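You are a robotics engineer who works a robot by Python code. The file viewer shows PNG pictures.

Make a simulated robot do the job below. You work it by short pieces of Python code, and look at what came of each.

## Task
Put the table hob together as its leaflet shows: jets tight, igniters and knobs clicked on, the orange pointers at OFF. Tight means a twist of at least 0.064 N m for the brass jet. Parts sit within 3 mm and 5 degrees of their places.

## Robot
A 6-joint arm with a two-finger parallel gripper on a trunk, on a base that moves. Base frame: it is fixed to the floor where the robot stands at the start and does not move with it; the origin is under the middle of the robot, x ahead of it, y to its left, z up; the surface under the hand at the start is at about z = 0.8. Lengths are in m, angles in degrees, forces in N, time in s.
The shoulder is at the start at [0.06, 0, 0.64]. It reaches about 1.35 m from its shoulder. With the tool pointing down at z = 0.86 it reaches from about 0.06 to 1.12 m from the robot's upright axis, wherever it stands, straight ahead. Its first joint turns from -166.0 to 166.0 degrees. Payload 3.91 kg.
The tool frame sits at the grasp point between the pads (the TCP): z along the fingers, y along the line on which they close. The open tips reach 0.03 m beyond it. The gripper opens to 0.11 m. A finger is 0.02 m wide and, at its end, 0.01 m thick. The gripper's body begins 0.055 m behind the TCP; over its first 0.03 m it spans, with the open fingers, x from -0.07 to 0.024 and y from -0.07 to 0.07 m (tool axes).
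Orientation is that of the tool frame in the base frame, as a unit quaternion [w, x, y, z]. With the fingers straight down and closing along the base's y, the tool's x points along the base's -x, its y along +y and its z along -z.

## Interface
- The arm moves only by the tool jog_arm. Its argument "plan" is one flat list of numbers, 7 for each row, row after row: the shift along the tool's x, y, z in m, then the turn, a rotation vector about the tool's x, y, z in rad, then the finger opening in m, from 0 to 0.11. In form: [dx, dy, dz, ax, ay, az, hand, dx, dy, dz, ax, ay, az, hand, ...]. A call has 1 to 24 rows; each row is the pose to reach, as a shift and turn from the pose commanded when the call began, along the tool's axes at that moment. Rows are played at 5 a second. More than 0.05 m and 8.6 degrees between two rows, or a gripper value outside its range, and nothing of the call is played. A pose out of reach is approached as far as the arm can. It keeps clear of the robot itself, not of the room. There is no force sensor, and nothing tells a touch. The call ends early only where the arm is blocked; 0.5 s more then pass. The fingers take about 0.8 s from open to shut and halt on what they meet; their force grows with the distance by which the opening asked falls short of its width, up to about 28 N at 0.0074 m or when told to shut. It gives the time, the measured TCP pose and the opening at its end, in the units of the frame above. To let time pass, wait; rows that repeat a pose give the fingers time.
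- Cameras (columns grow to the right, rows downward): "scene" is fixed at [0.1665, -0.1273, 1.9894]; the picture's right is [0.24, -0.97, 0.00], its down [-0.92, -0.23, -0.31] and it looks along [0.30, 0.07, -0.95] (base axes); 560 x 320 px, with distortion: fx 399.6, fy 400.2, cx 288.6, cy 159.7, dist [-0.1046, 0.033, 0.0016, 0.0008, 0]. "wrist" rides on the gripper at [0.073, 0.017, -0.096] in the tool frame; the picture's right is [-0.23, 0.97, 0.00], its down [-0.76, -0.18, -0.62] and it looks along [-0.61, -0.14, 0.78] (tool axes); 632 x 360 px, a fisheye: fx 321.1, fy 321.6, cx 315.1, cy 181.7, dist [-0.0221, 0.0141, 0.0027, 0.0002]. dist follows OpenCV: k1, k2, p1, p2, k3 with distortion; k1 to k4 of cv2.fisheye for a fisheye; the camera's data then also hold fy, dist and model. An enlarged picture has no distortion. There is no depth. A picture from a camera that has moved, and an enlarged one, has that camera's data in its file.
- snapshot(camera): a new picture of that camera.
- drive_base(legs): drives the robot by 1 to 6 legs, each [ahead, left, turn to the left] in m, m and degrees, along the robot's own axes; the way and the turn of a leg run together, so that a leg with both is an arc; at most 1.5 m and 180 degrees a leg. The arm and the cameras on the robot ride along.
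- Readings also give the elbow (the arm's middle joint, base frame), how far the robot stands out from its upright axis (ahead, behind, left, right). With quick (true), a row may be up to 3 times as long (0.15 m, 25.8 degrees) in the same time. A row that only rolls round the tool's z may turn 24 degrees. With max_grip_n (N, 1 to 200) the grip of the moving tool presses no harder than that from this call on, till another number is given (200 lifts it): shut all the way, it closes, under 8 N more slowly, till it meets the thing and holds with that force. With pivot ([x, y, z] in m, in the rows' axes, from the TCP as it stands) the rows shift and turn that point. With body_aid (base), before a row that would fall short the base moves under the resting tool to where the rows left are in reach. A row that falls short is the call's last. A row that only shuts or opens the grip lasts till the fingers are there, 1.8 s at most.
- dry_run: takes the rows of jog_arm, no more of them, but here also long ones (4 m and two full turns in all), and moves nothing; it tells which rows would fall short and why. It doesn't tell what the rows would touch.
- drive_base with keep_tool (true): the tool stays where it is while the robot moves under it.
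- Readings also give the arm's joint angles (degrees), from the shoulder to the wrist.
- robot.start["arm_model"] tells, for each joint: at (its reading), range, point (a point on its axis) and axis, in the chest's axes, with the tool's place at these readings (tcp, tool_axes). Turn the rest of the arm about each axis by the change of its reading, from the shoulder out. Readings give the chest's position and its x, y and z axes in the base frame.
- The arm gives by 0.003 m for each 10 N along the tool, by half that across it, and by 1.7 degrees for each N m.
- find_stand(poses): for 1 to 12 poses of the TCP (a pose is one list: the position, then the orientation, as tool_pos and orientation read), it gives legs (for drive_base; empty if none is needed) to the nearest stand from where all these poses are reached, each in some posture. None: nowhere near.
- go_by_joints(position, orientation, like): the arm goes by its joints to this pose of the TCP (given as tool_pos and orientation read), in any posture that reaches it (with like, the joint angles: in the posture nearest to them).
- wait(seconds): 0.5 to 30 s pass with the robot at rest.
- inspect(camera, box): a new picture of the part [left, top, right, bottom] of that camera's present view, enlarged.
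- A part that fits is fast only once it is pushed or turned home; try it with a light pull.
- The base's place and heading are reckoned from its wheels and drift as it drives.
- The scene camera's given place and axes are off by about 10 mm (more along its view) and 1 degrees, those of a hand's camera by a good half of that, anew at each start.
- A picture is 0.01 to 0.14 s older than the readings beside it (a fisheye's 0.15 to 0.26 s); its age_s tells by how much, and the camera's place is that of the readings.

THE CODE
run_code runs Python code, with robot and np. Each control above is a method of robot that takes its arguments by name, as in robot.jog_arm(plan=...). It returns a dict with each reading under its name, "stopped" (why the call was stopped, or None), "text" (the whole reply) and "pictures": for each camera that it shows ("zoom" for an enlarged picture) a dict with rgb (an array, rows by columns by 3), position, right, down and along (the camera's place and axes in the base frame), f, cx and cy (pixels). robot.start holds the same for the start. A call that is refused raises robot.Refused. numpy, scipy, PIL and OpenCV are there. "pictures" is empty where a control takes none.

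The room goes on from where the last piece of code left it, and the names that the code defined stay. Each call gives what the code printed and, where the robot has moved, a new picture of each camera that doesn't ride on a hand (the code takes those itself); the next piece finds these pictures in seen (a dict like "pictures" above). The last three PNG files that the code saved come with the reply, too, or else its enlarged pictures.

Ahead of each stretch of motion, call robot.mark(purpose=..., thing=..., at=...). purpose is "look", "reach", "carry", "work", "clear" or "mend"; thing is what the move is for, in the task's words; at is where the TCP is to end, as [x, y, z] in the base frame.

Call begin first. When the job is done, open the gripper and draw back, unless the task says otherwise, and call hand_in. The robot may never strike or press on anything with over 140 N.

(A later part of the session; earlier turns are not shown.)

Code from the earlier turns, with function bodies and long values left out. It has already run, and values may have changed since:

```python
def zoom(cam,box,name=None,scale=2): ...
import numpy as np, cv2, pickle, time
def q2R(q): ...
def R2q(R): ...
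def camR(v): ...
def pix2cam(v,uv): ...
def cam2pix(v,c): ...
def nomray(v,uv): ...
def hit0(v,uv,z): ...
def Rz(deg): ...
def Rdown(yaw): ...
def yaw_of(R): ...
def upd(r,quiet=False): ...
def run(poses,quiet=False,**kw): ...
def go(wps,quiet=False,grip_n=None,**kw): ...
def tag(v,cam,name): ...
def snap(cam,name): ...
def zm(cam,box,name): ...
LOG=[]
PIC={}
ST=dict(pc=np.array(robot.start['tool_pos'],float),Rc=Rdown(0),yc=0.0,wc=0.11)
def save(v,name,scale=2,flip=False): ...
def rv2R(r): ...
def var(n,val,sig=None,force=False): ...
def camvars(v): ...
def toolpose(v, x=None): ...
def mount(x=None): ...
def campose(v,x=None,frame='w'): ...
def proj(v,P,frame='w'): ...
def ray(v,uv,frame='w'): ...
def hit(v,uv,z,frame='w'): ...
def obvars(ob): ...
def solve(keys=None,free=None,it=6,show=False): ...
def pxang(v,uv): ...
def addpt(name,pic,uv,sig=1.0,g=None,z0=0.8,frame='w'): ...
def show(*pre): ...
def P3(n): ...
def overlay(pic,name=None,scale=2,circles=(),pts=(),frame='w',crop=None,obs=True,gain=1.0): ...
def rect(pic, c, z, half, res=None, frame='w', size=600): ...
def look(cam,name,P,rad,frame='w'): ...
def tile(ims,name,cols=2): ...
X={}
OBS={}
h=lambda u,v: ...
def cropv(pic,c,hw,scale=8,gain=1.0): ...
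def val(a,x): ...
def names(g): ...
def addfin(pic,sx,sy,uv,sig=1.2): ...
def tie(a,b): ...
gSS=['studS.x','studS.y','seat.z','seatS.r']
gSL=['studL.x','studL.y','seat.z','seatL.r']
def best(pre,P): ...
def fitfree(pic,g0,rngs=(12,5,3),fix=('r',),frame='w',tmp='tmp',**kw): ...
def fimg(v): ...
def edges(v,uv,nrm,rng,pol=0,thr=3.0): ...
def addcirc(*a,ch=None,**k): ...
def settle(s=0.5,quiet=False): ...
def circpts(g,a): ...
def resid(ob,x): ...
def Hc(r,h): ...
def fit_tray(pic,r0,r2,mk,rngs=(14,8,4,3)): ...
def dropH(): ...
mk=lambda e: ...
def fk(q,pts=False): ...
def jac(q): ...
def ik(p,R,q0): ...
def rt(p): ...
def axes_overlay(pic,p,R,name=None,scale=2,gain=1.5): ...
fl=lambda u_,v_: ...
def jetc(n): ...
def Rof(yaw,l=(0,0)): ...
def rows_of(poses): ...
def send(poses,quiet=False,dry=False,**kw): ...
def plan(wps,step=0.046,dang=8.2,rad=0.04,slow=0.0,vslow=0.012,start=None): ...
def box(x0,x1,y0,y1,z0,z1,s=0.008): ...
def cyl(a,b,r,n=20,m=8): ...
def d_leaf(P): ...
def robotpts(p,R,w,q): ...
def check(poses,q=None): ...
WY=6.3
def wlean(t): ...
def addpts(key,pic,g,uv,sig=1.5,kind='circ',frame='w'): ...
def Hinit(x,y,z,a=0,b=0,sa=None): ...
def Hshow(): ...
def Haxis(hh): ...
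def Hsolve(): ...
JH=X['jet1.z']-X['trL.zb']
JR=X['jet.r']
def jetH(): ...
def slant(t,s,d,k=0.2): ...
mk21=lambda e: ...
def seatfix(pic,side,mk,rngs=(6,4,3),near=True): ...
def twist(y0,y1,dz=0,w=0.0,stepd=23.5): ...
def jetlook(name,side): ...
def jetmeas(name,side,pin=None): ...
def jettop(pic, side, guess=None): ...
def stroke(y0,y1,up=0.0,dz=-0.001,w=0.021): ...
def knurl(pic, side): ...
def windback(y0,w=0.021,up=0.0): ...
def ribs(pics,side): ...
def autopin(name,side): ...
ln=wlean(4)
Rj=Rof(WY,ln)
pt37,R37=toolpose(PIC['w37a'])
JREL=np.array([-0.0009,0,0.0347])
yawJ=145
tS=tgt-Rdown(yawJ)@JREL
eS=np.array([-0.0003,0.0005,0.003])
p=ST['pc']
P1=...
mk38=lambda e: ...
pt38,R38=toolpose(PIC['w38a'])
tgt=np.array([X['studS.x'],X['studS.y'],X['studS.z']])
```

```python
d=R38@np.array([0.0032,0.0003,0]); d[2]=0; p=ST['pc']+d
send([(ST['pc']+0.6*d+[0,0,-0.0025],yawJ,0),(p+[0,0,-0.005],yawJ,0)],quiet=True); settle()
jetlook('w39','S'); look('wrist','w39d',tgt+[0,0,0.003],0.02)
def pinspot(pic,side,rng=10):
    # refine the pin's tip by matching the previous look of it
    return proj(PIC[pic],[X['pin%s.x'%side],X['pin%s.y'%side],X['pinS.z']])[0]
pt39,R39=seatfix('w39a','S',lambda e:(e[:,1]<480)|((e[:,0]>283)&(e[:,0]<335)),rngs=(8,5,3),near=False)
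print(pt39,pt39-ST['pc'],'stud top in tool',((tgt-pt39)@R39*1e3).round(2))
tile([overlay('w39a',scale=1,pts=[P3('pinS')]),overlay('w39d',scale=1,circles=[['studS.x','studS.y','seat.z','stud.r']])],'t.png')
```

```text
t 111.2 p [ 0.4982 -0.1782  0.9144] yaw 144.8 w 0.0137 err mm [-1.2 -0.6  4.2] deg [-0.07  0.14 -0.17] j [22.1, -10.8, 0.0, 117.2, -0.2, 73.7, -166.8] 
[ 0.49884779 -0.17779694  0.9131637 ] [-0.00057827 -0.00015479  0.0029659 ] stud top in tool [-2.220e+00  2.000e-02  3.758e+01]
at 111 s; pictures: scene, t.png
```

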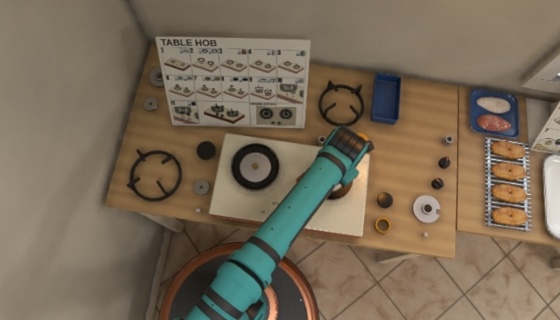

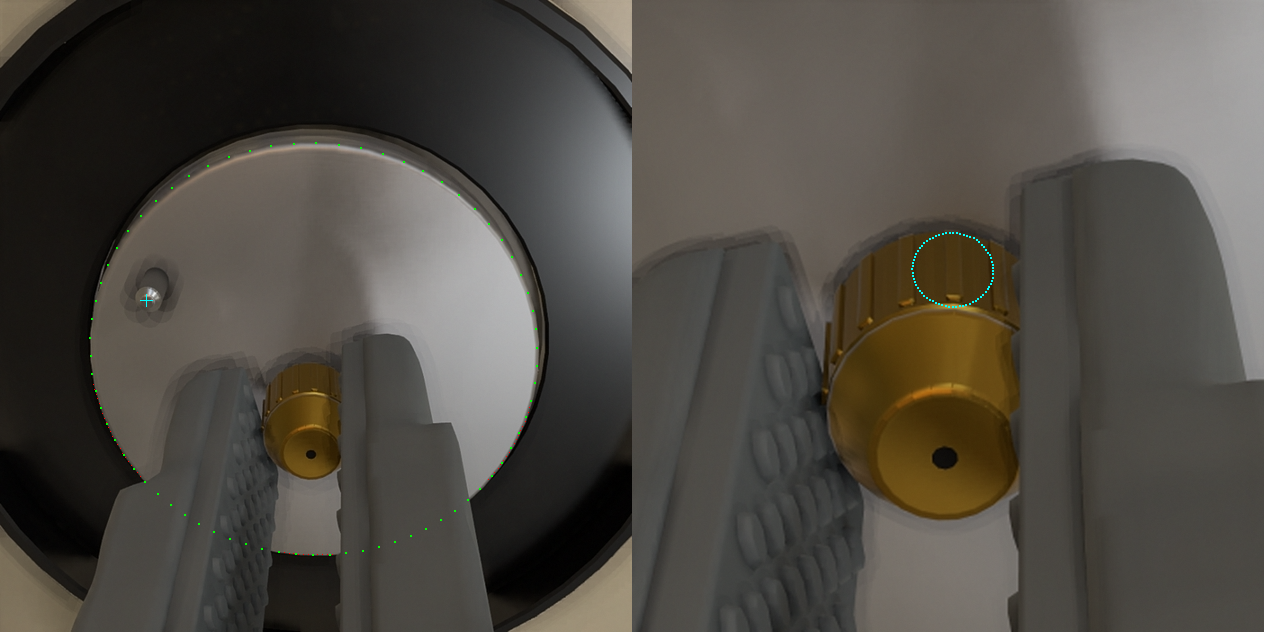

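```python
pt39,R39=seatfix('w39a','S',lambda e:(e[:,1]<480)|((e[:,0]>283)&(e[:,0]<335)),rngs=(4,3,3),near=True)
print(pt39,pt39-ST['pc'],'stud top in tool',((tgt-pt39)@R39*1e3).round(2))
look('wrist','w39p',P3('pinS'),0.012)
tile([overlay('w39a',scale=1,pts=[P3('pinS')]),overlay('w39p',scale=1,pts=[P3('pinS')],circles=[['pinS.x','pinS.y','seat.z',0.002]])],'t.png')
```

```text
[ 0.49889527 -0.1778513   0.91320434] [-0.00053079 -0.00020915  0.00300655] stud top in tool [-2.28  0.   37.62]
at 111 s; pictures: t.png
```

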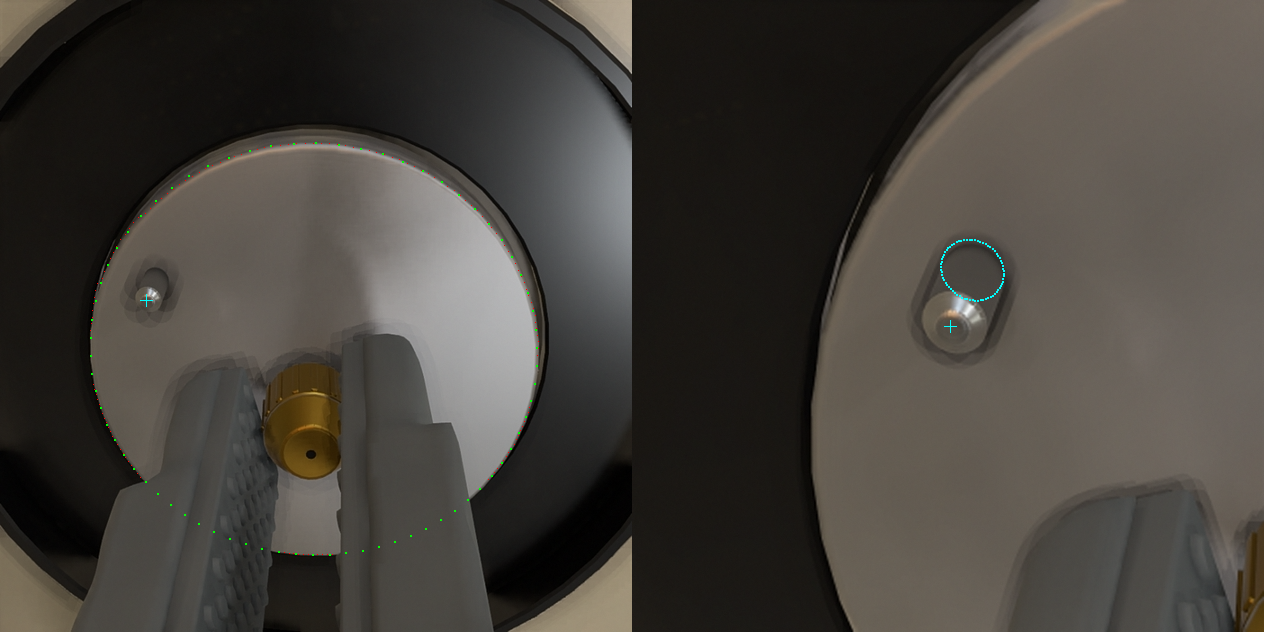

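```python
d=R39@np.array([-0.0016,0.0,0]); d[2]=0; p=ST['pc'].copy()
send([(p+0.7*d+[0,0,-0.0012],yawJ,0),(p+d+[0,0,-0.0028],yawJ,0),(p+d+[0,0,-0.005],yawJ,0),(p+d+[0,0,-0.0075],yawJ,0)],quiet=True); settle()
jetlook('w40','S')
mkS=lambda e:(e[:,1]<480)|((e[:,0]>283)&(e[:,0]<335))
pt40,R40=seatfix('w40a','S',mkS,rngs=(8,5,3),near=False); pt40,R40=seatfix('w40a','S',mkS,rngs=(3,3),near=True)
print(pt40,pt40-ST['pc'],'stud top in tool',((tgt-pt40)@R40*1e3).round(2),jettop('w40b','S'))
tile([overlay('w40a',scale=1,pts=[P3('pinS')]),overlay('w40b',scale=1,circles=jetH(),frame='t')],'t.png')
```

```text
t 112.9 p [ 0.4971 -0.1777  0.9063] yaw 144.8 w 0.0136 err mm [-1.  -1.   3.6] deg [-0.15  0.29 -0.17] j [21.9, -10.8, 0.0, 118.0, -0.3, 72.9, -166.6] 
[ 0.49771609 -0.17669513  0.90583442] [-4.02561240e-04  2.46968698e-05  3.13663137e-03] stud top in tool [-0.61  0.18 30.25] (array([311.6, 421.6]), np.float64(0.0038), array([-0.68,  0.29, 18.95]))
at 113 s; pictures: scene, t.png
```

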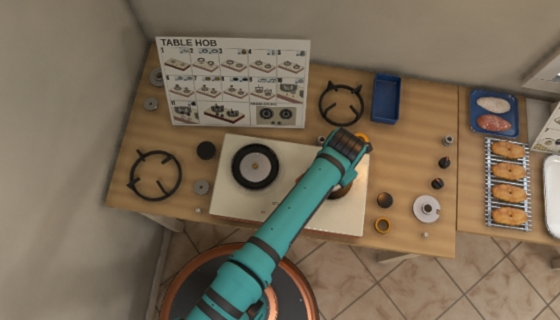

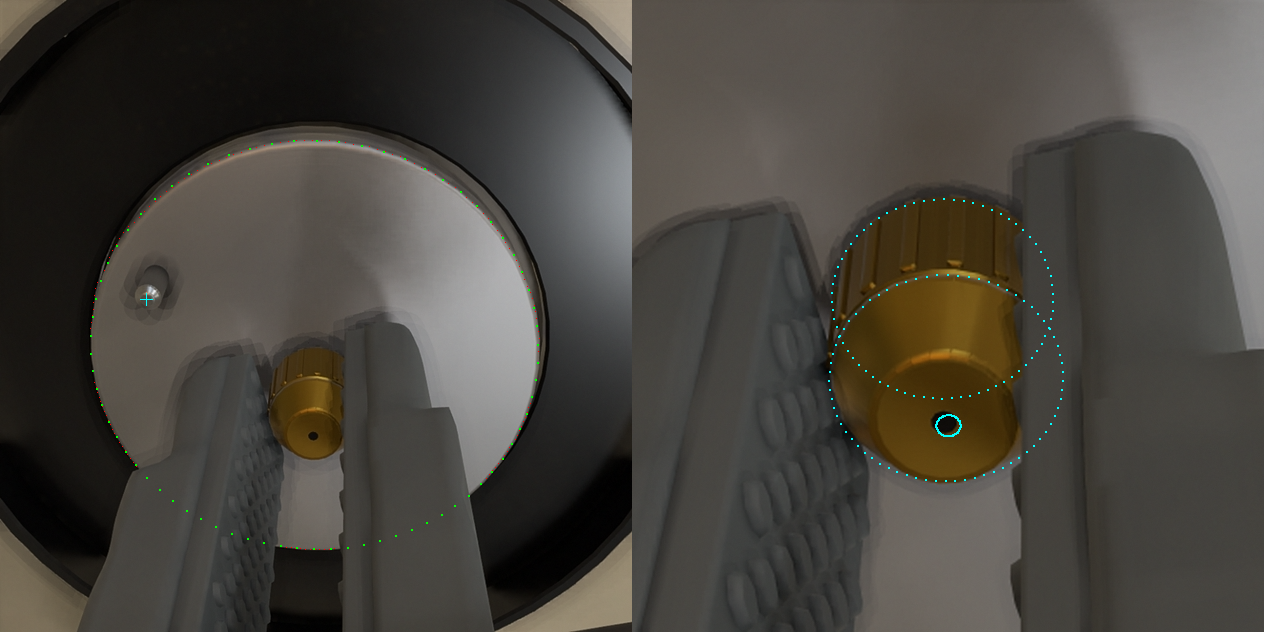

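```python
p=ST['pc'].copy()
robot.mark(purpose='work',thing='second jet',at=[0.497,-0.177,0.902])
send([(p+[0,0,-0.0025],yawJ,0)]+[(p+[0,0,-0.0025-0.001*k/15],yawJ+(-190-yawJ)*k/15,0) for k in range(1,16)]); settle(quiet=True); jetlook('w41','S')
def jm2(name,side):
    seatfix(name+'a',side,mkS,rngs=(10,6,3),near=False); pt,R=seatfix(name+'a',side,mkS,rngs=(3,3),near=True)
    t=np.array([X['stud%s.x'%side],X['stud%s.y'%side],X['studS.z']]); jt=jettop(name+'b',side); print(name,pt.round(4),'stud in tool',((t-pt)@R*1e3).round(2),jt); return jt[1]
g1=jm2('w41','S')
if g1<0.0034:
    stroke(146,-190,up=0.0005); settle(quiet=True); jetlook('w42','S'); jm2('w42','S')
    ribs(['w40b','w41b','w42b'],'S'); tile([overlay(k,scale=1,pts=[P3('pinS')]) for k in ['w41a','w41b','w42a','w42b']],'t.png')
else: tile([overlay(k,scale=1,pts=[P3('pinS')]) for k in ['w41a','w41b']],'t.png')
```

```text
t 116.7 p [ 0.4972 -0.1762  0.9055] yaw 170.5 w 0.0136 err mm [-0.9  0.5  6.3] deg [-0.08  0.35  0.48] j [21.9, -10.8, 0.0, 118.2, -0.2, 72.8, 167.7] 
w41 [ 0.4972 -0.1764  0.9045] stud in tool [-0.07  0.15 28.91] (array([311.4, 422.2]), np.float64(0.0028), array([-0.16,  0.21, 18.56]))
t 125.8 p [ 0.497  -0.175   0.9019] yaw 169.8 w 0.0136 err mm [-1.1  1.7  3.2] deg [-0.1   0.12 -0.21] j [21.9, -10.9, 0.0, 118.5, -0.2, 72.3, 168.4] 
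w42 [ 0.4969 -0.1763  0.9019] stud in tool [ 0.06  0.14 26.28] (array([302.6, 424.8]), np.float64(0.0021), array([1.000e-02, 2.600e-01, 1.668e+01]))
at 126 s; pictures: scene, ribs.png, t.png
```

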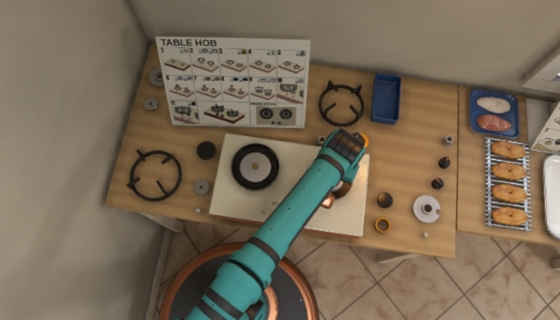

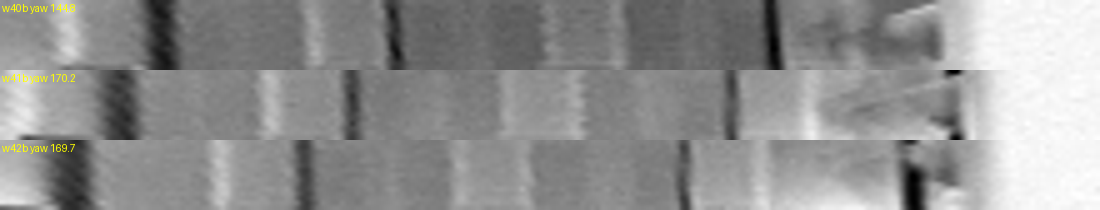

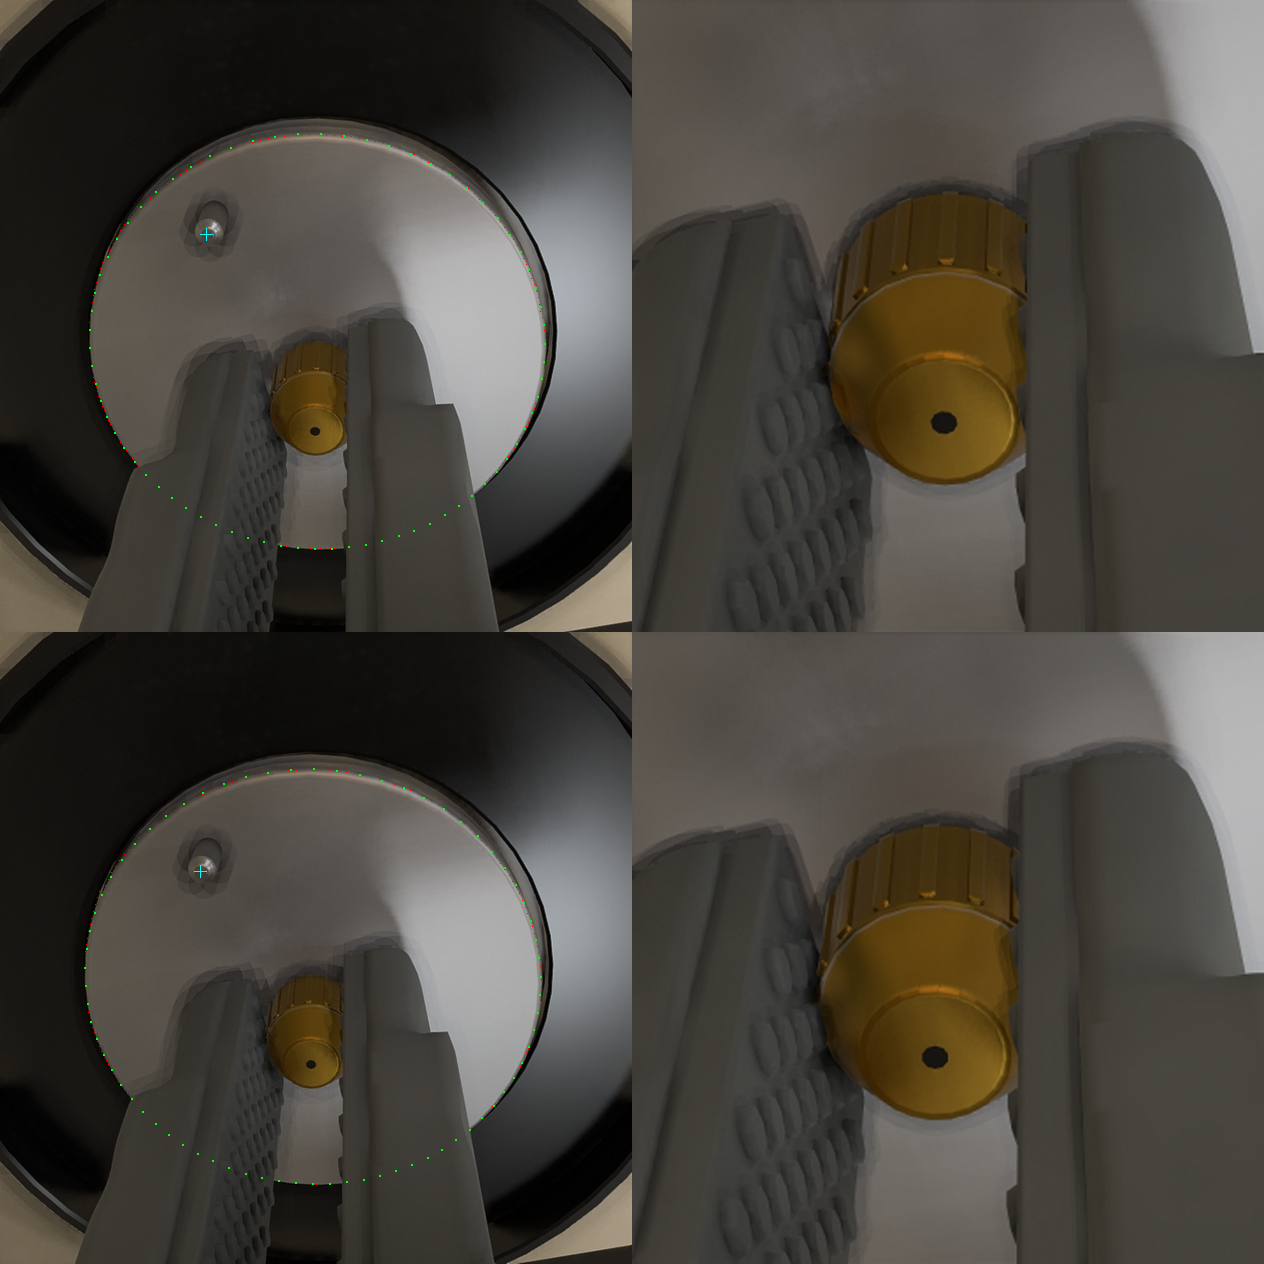

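```python
v=look('wrist','w42c',[X['studL.x'],X['studL.y'],0.875],0.03)
if v is not None: overlay('w42c','t2.png',scale=2,gain=1.3,circles=[['studL.x','studL.y','seat.z',JR],['studL.x','studL.y',X['seat.z']+JH,0.0044],gSL],pts=[[X['pinL.x'],X['pinL.y'],X['pinS.z']]])
p=ST['pc'].copy(); y=ST['yc']; n=15
send([(p,y,0.021)]+[(p+[0,0,0.0005*k/n],y+(146-y)*k/n,0.021) for k in range(1,n+1)],quiet=True)
p=ST['pc'].copy(); n=10
send([(p,146,0)]+[(p+[0,0,-0.0005*k/n],146+(-70-146)*k/n,0) for k in range(1,n+1)],max_grip_n=28); settle(quiet=True); jetlook('w43','S')
send(twist(-70,-81)); settle(quiet=True); jetlook('w44','S'); jm2('w44','S')
ribs(['w42b','w43b','w44b'],'S'); tile([overlay(k,scale=1,pts=[P3('pinS')]) for k in ['w44a','w44b']],'t.png')
```

```text
t 133.5 p [ 0.4973 -0.1755  0.9029] yaw -69.8 w 0.0134 err mm [-0.8  1.2  4.2] deg [0.1  0.35 0.2 ] j [22.0, -10.8, 0.0, 118.5, 0.0, 72.5, 47.9] 
t 134.7 p [ 0.4974 -0.1755  0.9028] yaw -80.6 w 0.0134 err mm [-0.7  1.2  4.1] deg [0.14 0.34 0.41] j [22.0, -10.7, 0.0, 118.5, 0.1, 72.6, 58.6] 
w44 [ 0.4968 -0.1766  0.9015] stud in tool [-0.05  0.16 25.92] (array([316.8, 401. ]), np.float64(0.0014), array([-0.03,  0.17, 16.99]))
at 135 s; pictures: scene, t2.png, ribs.png, t.png
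```

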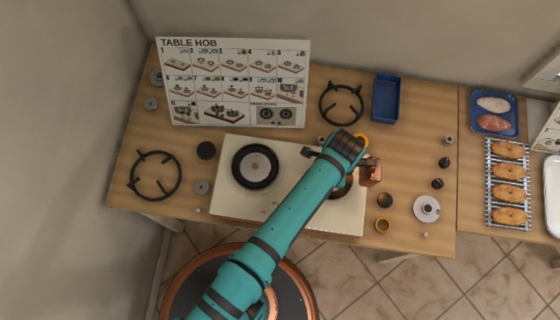

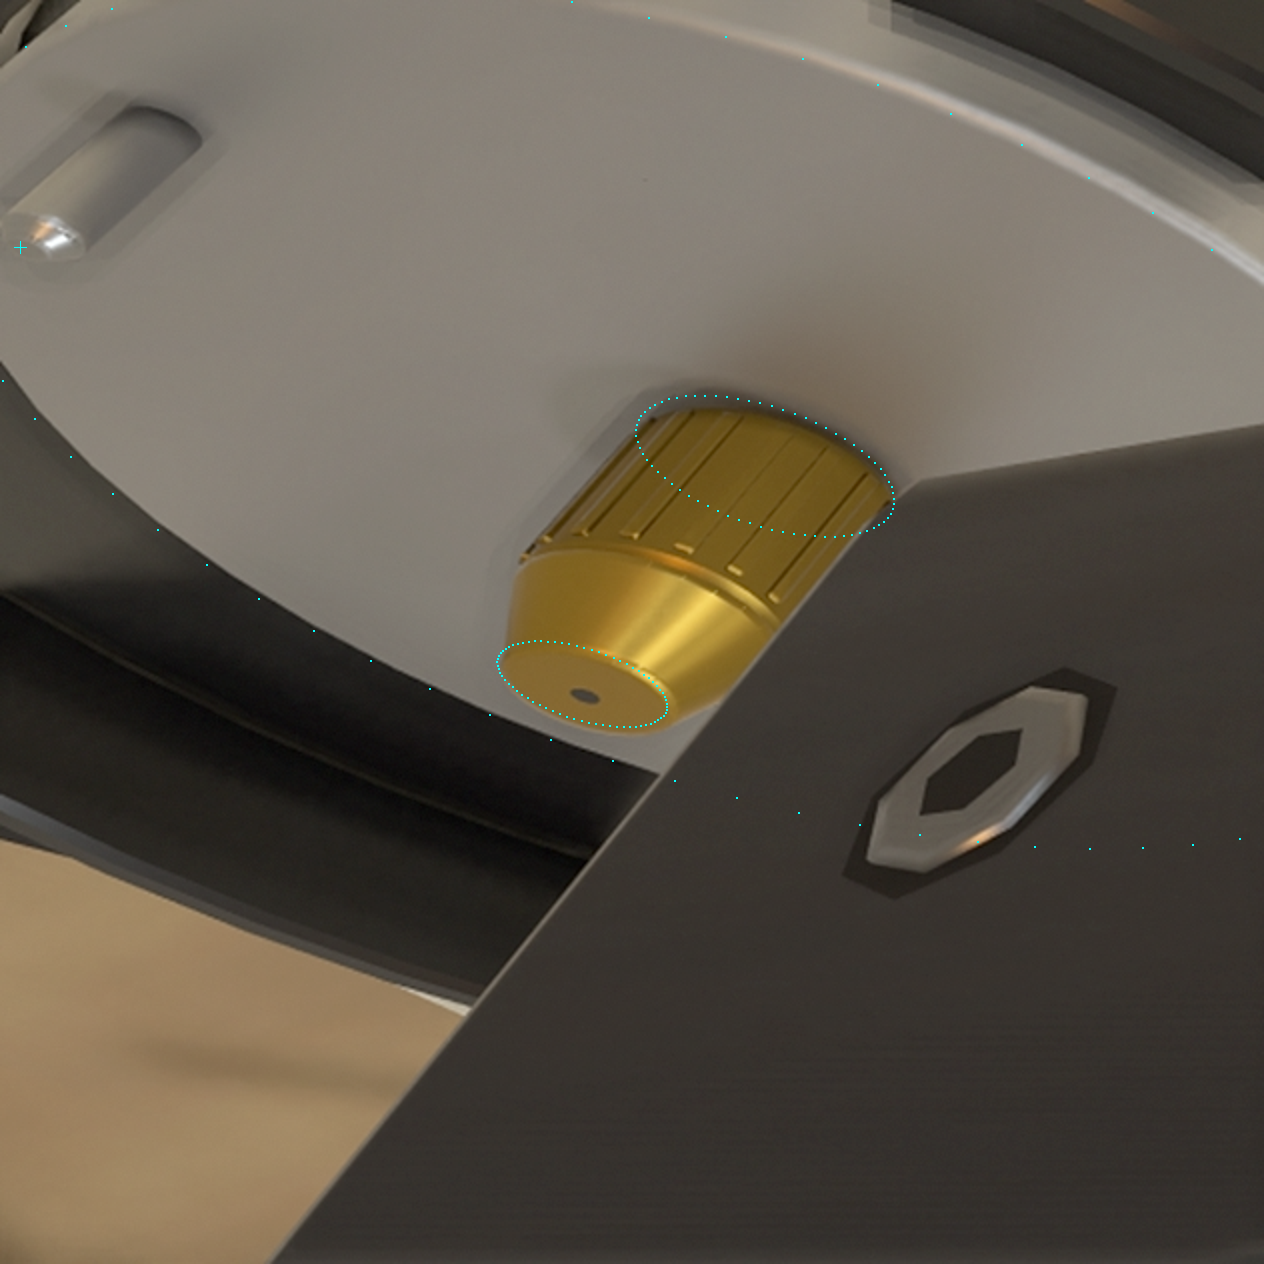

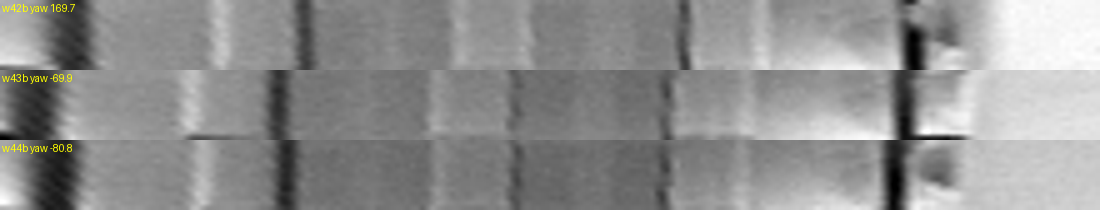

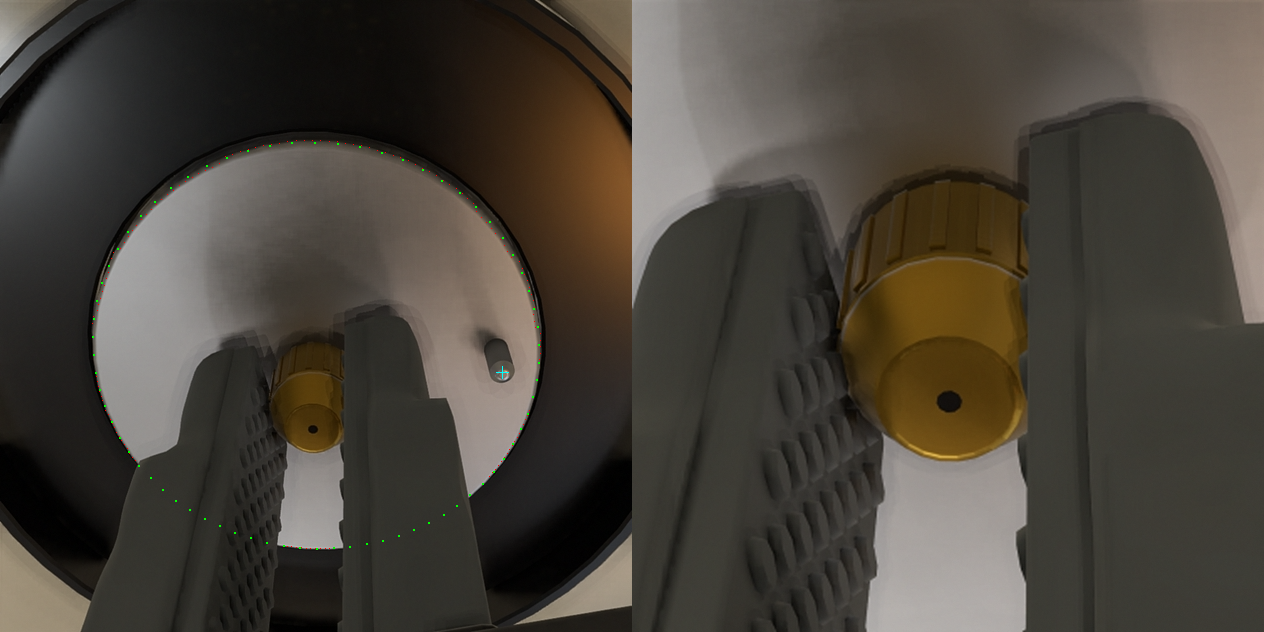

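```python
send(twist(-81,-179,dz=-0.0003),quiet=True); settle(quiet=True); jetlook('w45','S')
send(twist(-179,-190)); settle(quiet=True); jetlook('w46','S'); jm2('w46','S')
ribs(['w44b','w45b','w46b'],'S')
```

```text
t 138.1 p [ 0.4975 -0.1769  0.9016] yaw 170.4 w 0.0134 err mm [-0.6 -0.2  3.2] deg [0.12 0.1  0.36] j [22.0, -10.7, 0.0, 118.5, 0.0, 72.4, 167.6] 
w46 [ 0.4971 -0.1764  0.9012] stud in tool [-0.09  0.17 25.58] (array([313.5, 393.8]), np.float64(0.0011), array([-0.15,  0.2 , 17.  ]))
at 139 s; pictures: scene, ribs.png
```

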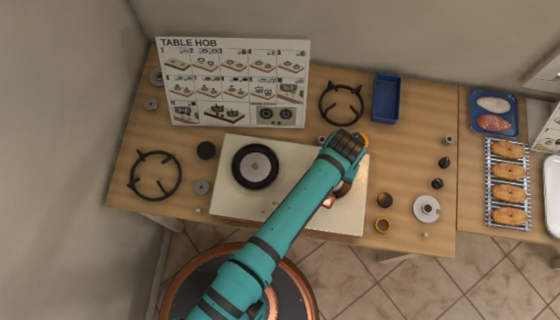

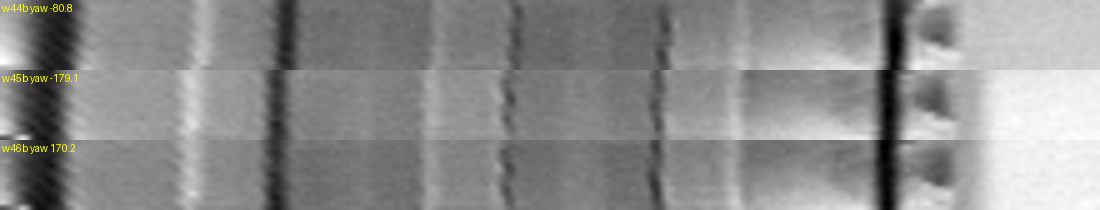

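```python
p=ST['pc'].copy(); y=ST['yc']; n=15
send([(p,y,0.021)]+[(p+[0,0,0.0003*k/n],y+(146-y)*k/n,0.021) for k in range(1,n+1)],quiet=True)
p=ST['pc'].copy(); n=9
send([(p,146,0)]+[(p+[0,0,-0.0004*k/n],146+(-55-146)*k/n,0) for k in range(1,n+1)]); settle(quiet=True); jetlook('w47','S')
send(twist(-55,-66)); settle(quiet=True); jetlook('w48','S'); jm2('w48','S')
ribs(['w46b','w47b','w48b'],'S'); tile([overlay(k,scale=1,pts=[P3('pinS')]) for k in ['w48a','w48b']],'t.png')
```

```text
t 145.6 p [ 0.497  -0.1773  0.9021] yaw -54.7 w 0.0133 err mm [-1.1 -0.6  3.8] deg [-0.15  0.21  0.33] j [22.0, -10.8, 0.0, 118.5, -0.1, 72.3, 32.8] 
t 147.0 p [ 0.4965 -0.1767  0.9023] yaw -65.9 w 0.0135 err mm [-1.6  0.   4. ] deg [-0.16  0.38  0.08] j [21.9, -10.8, 0.0, 118.5, -0.3, 72.4, 44.1] 
w48 [ 0.4969 -0.1768  0.9015] stud in tool [ 0.36  0.13 25.94] (array([317.8, 393.9]), np.float64(0.0006), array([ 0.34,  0.05, 17.82]))
at 147 s; pictures: scene, ribs.png, t.png
```

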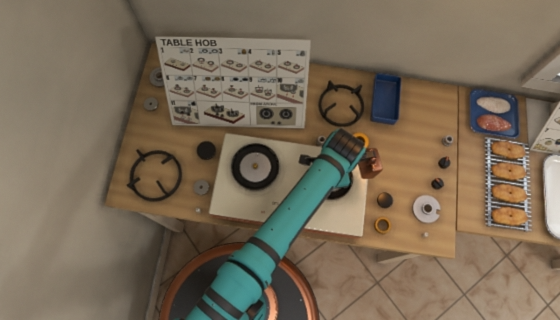

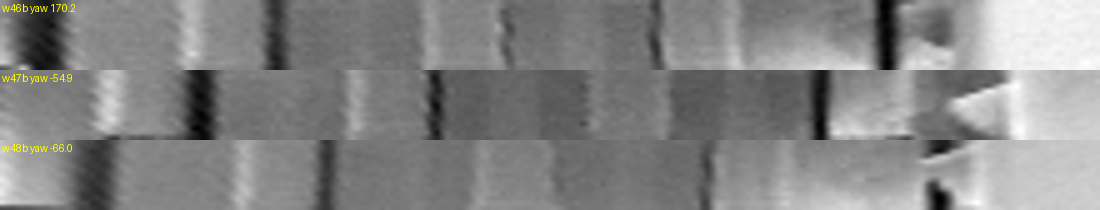

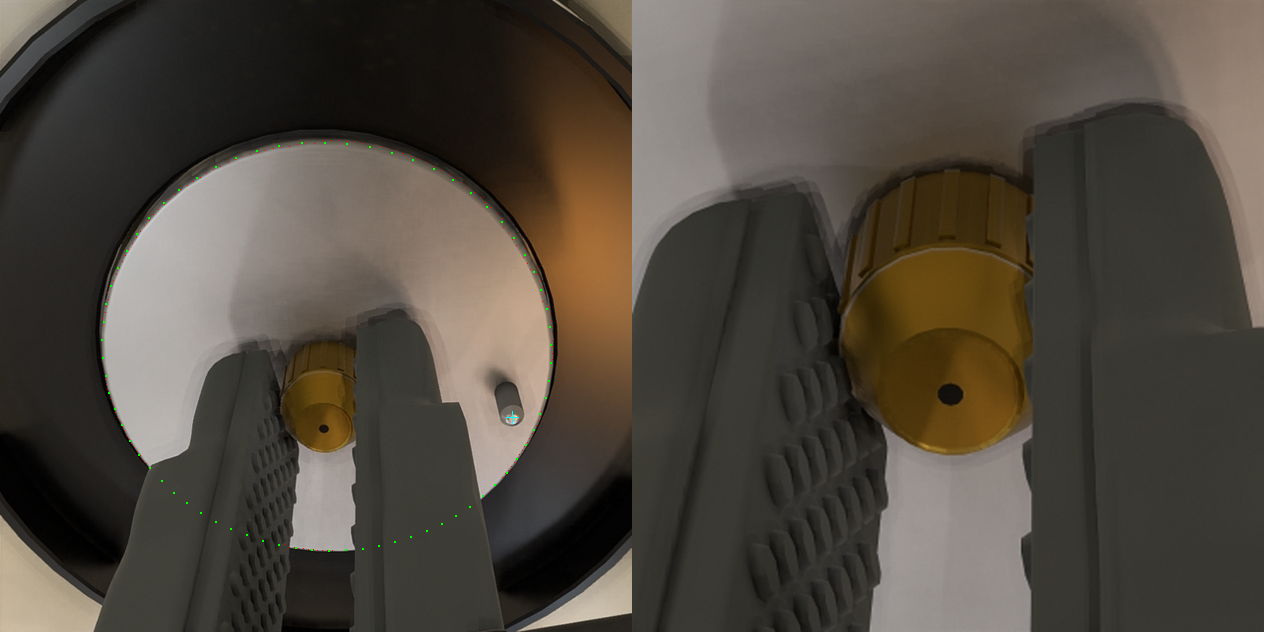

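```python
mkS_=mkS
mkS=lambda e:(e[:,1]<490)
for k in ['w33','w34','w35','w31']: jm2(k,'L')
mkS=mkS_; jm2('w47','S')
c1=hit(PIC['s0'],(425,235.5),0.815)[0]; c2=hit(PIC['s0'],(198.5,210.5),0.815)[0]; print(c1,c2)
look('scene','sI1',c1,0.03); look('scene','sI2',c2,0.03)
tile([overlay('sI1',scale=2),overlay('sI2',scale=2,gain=1.3)],'t.png',1); print(PIC['sI1']['f'])
```

```text
w33 [0.474  0.0427 0.9017] stud in tool [ 0.76  0.09 26.14] (array([318.1, 413.1]), np.float64(0.0009), array([ 0.71,  0.2 , 17.78]))
w34 [0.4738 0.0422 0.9017] stud in tool [ 0.32  0.21 26.14] (array([331.4, 405.4]), np.float64(0.001), array([ 0.31,  0.2 , 17.63]))
w35 [0.4735 0.0422 0.9017] stud in tool [ 0.21  0.18 26.12] (array([319.7, 401.9]), np.float64(0.0008), array([ 0.18,  0.13, 17.79]))
w31 [0.4733 0.0424 0.901 ] stud in tool [ 0.06  0.05 25.38] (array([295.9, 412.4]), np.float64(0.0008), array([-0.  ,  0.25, 17.08]))
w47 [ 0.4976 -0.1775  0.9017] stud in tool [ 1.170e+00 -1.000e-02  2.612e+01] (array([318.2, 390.5]), np.float64(0.0006), array([ 1.14,  0.04, 18.03]))
[ 0.41294116 -0.48987707  0.815     ] [0.31518113 0.17475953 0.815     ]
5779.9
at 147 s; pictures: t.png
```

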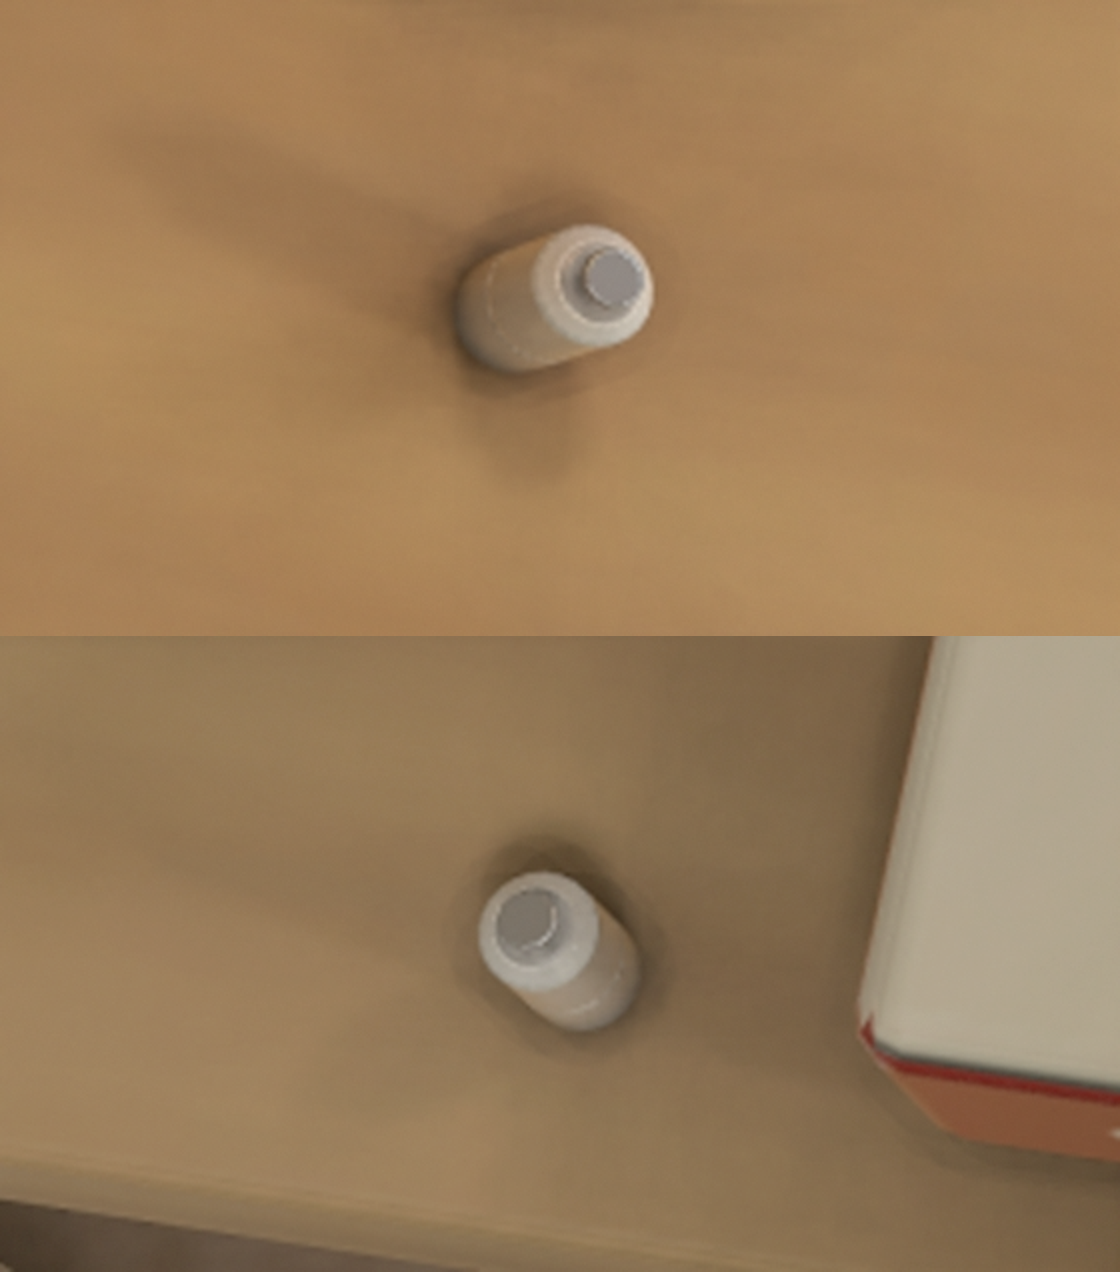

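```python
var('ig.r',0.006); var('ig.zs',0.825); var('ig.zt',0.832); var('ig.rt',0.003)
for n,c in (('ig1',c1),('ig2',c2)): var(n+'.x',c[0]); var(n+'.y',c[1])
def igc(n): return [[n+'.x',n+'.y','ig.zt','ig.rt'],[n+'.x',n+'.y','ig.zs','ig.r'],[n+'.x',n+'.y','trL.zb','ig.r']]
H2=lambda L,dy=0:[h(a,b-dy) for a,b in L]
addpts('ig1t','sI1',igc('ig1')[0],H2([(584,277),(612,248),(643,277),(613,307)]),sig=1)
addpts('ig1s','sI1',igc('ig1')[1],H2([(534,286),(590,225),(654,287),(597,348),(638,242),(638,329)]),sig=1)
addpts('ig1b','sI1',igc('ig1')[2],H2([(459,310),(472,271),(478,354),(520,371)]),sig=1.5)
addpts('ig2t','sI2',igc('ig2')[0],H2([(497,920),(527,889),(558,919),(527,950)],636),sig=1)
addpts('ig2s','sI2',igc('ig2')[1],H2([(479,932),(540,871),(599,930),(540,992),(497,888)],636),sig=1)
addpts('ig2b','sI2',igc('ig2')[2],H2([(640,972),(583,1031),(624,1013),(632,942)],636),sig=1.5)
solve(keys=[k for k in OBS if k.startswith('ig')],free=lambda n:n.startswith('ig'),it=10); show('ig')
tile([overlay('sI1',scale=1),overlay('sI2',scale=1,gain=1.3)],'t.png')
print('hob FL corner',hit(PIC['sI2'],h(862,1025-636),0.858))
```

```text
ig .r=0.0061(0.1) .zs=0.8226(0.6) .zt=0.8283(0.6) .rt=0.0030(0.1) 1.x=0.4154(0.1) 1.y=-0.4903(0.2) 2.x=0.3158(0.1) 2.y=0.1758(0.2)
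hob FL corner [[0.31077735 0.1337998  0.858     ]]
at 147 s; pictures: t.png
```

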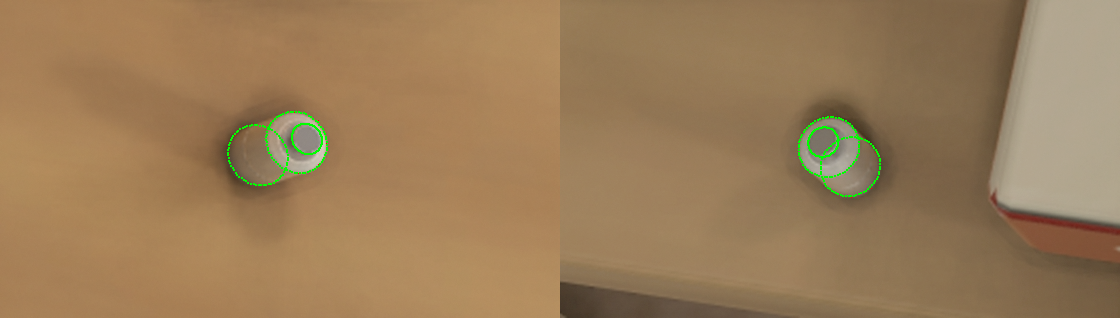

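```python
p=ST['pc'].copy(); yI=-15
robot.mark(purpose='clear',thing='second jet',at=[p[0],p[1],0.935])
send([(p,ST['yc'],0.022)],quiet=True)
g=np.array([X['ig1.x'],X['ig1.y'],X['trL.zb']+0.038]); eI=np.array([-0.0005,0.0003,0.003])
robot.mark(purpose='reach',thing='first igniter',at=list(g))
go([(p[0],p[1],0.935,-62,0.024),(g[0],g[1],0.925,yI,0.026),(*(g+[0,0,0.028]-eI),yI,0.026)],rad=[0.025,0.04],slow=0.012,vslow=0.01); settle()
look('wrist','w49a',[g[0],g[1],0.815],0.024)
overlay('w49a','t.png',circles=igc('ig1'))
```

```text
t 150.8 p [ 0.4142 -0.4895  0.8658] yaw -15.2 w 0.0253 err mm [-1.7  1.1  2.4] deg [-0.08  0.24 -0.17] j [54.1, 2.8, 0.0, 108.7, -0.2, 68.3, -38.9] 
t 151.3 p [ 0.4142 -0.4895  0.8657] yaw -15.2 w 0.0253 err mm [-1.7  1.1  2.3] deg [-0.08  0.24 -0.17] j [54.1, 2.8, 0.0, 108.7, -0.2, 68.3, -38.8]
at 151 s; pictures: scene, t.png
```

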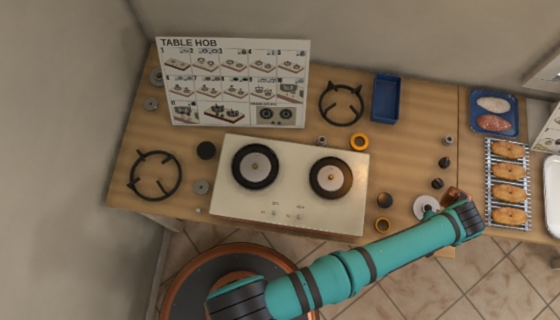

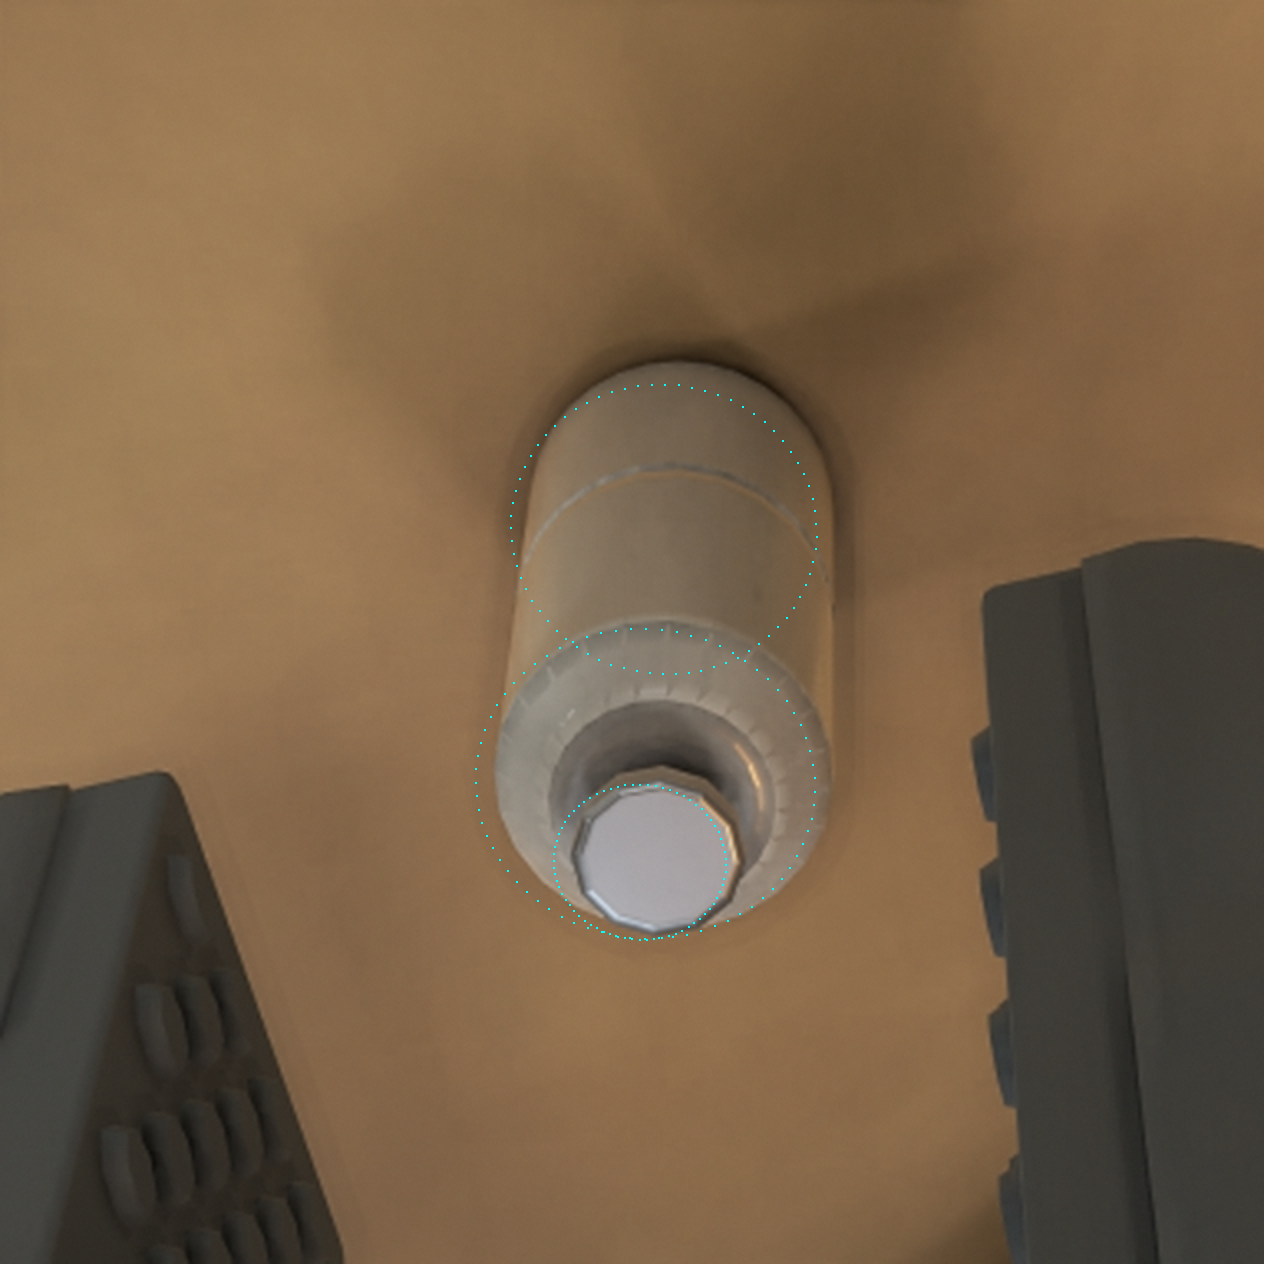

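```python
addpts('ig1t','w49a',igc('ig1')[0],H2([(574,860),(745,857),(660,937),(600,918),(717,915),(660,779)]),sig=2)
addpts('ig1s','w49a',igc('ig1')[1],H2([(495,778),(832,775),(665,619),(540,668),(785,665),(545,880),(780,885)]),sig=2)
addpts('ig1b','w49a',igc('ig1')[2],H2([(545,440),(590,387),(680,360),(765,388),(815,440)]),sig=2)
solve(it=4); show('ig','trL.zb'); pt49,R49=toolpose(PIC['w49a']); print(pt49,pt49-ST['pc'])
g=np.array([X['ig1.x'],X['ig1.y'],X['trL.zb']+0.038]); p=ST['pc']+g-pt49+[0,0,-0.0008]
go([(*p,yI,0.020)],slow=0.012,vslow=0.008)
send([(p,yI,0.0)],max_grip_n=20); settle()
look('wrist','w50a',[g[0],g[1],0.815],0.024)
overlay('w50a','t.png',circles=igc('ig1'))
```

```text
ig .r=0.0060(0.0) .zs=0.8238(1.1) .zt=0.8299(1.1) .rt=0.0030(0.1) 1.x=0.4152(0.3) 1.y=-0.4897(0.4) 2.x=0.3158(0.3) 2.y=0.1756(0.3)
trL.zb =0.8007(1.0)
[ 0.41537069 -0.49002881  0.86540718] [-0.00057297  0.00053461  0.00198562]
t 152.4 p [ 0.4156 -0.4887  0.8386] yaw -15.3 w 0.0199 err mm [-0.2  1.5  2.7] deg [ 0.04  0.34 -0.29] j [54.1, 3.6, 0.0, 110.6, -0.2, 65.7, -38.8] 
t 153.5 p [ 0.4155 -0.4888  0.8385] yaw -15.2 w 0.0113 err mm [-0.3  1.4  2.6] deg [ 0.11 -0.01 -0.17] j [54.2, 3.6, 0.0, 110.6, 0.2, 65.7, -39.1] 
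t 154.0 p [ 0.4156 -0.4888  0.8387] yaw -15.2 w 0.0113 err mm [-0.2  1.4  2.8] deg [ 0.1  -0.13 -0.17] j [54.2, 3.6, 0.0, 110.6, 0.3, 65.6, -39.2]
at 154 s; pictures: scene, t.png
```

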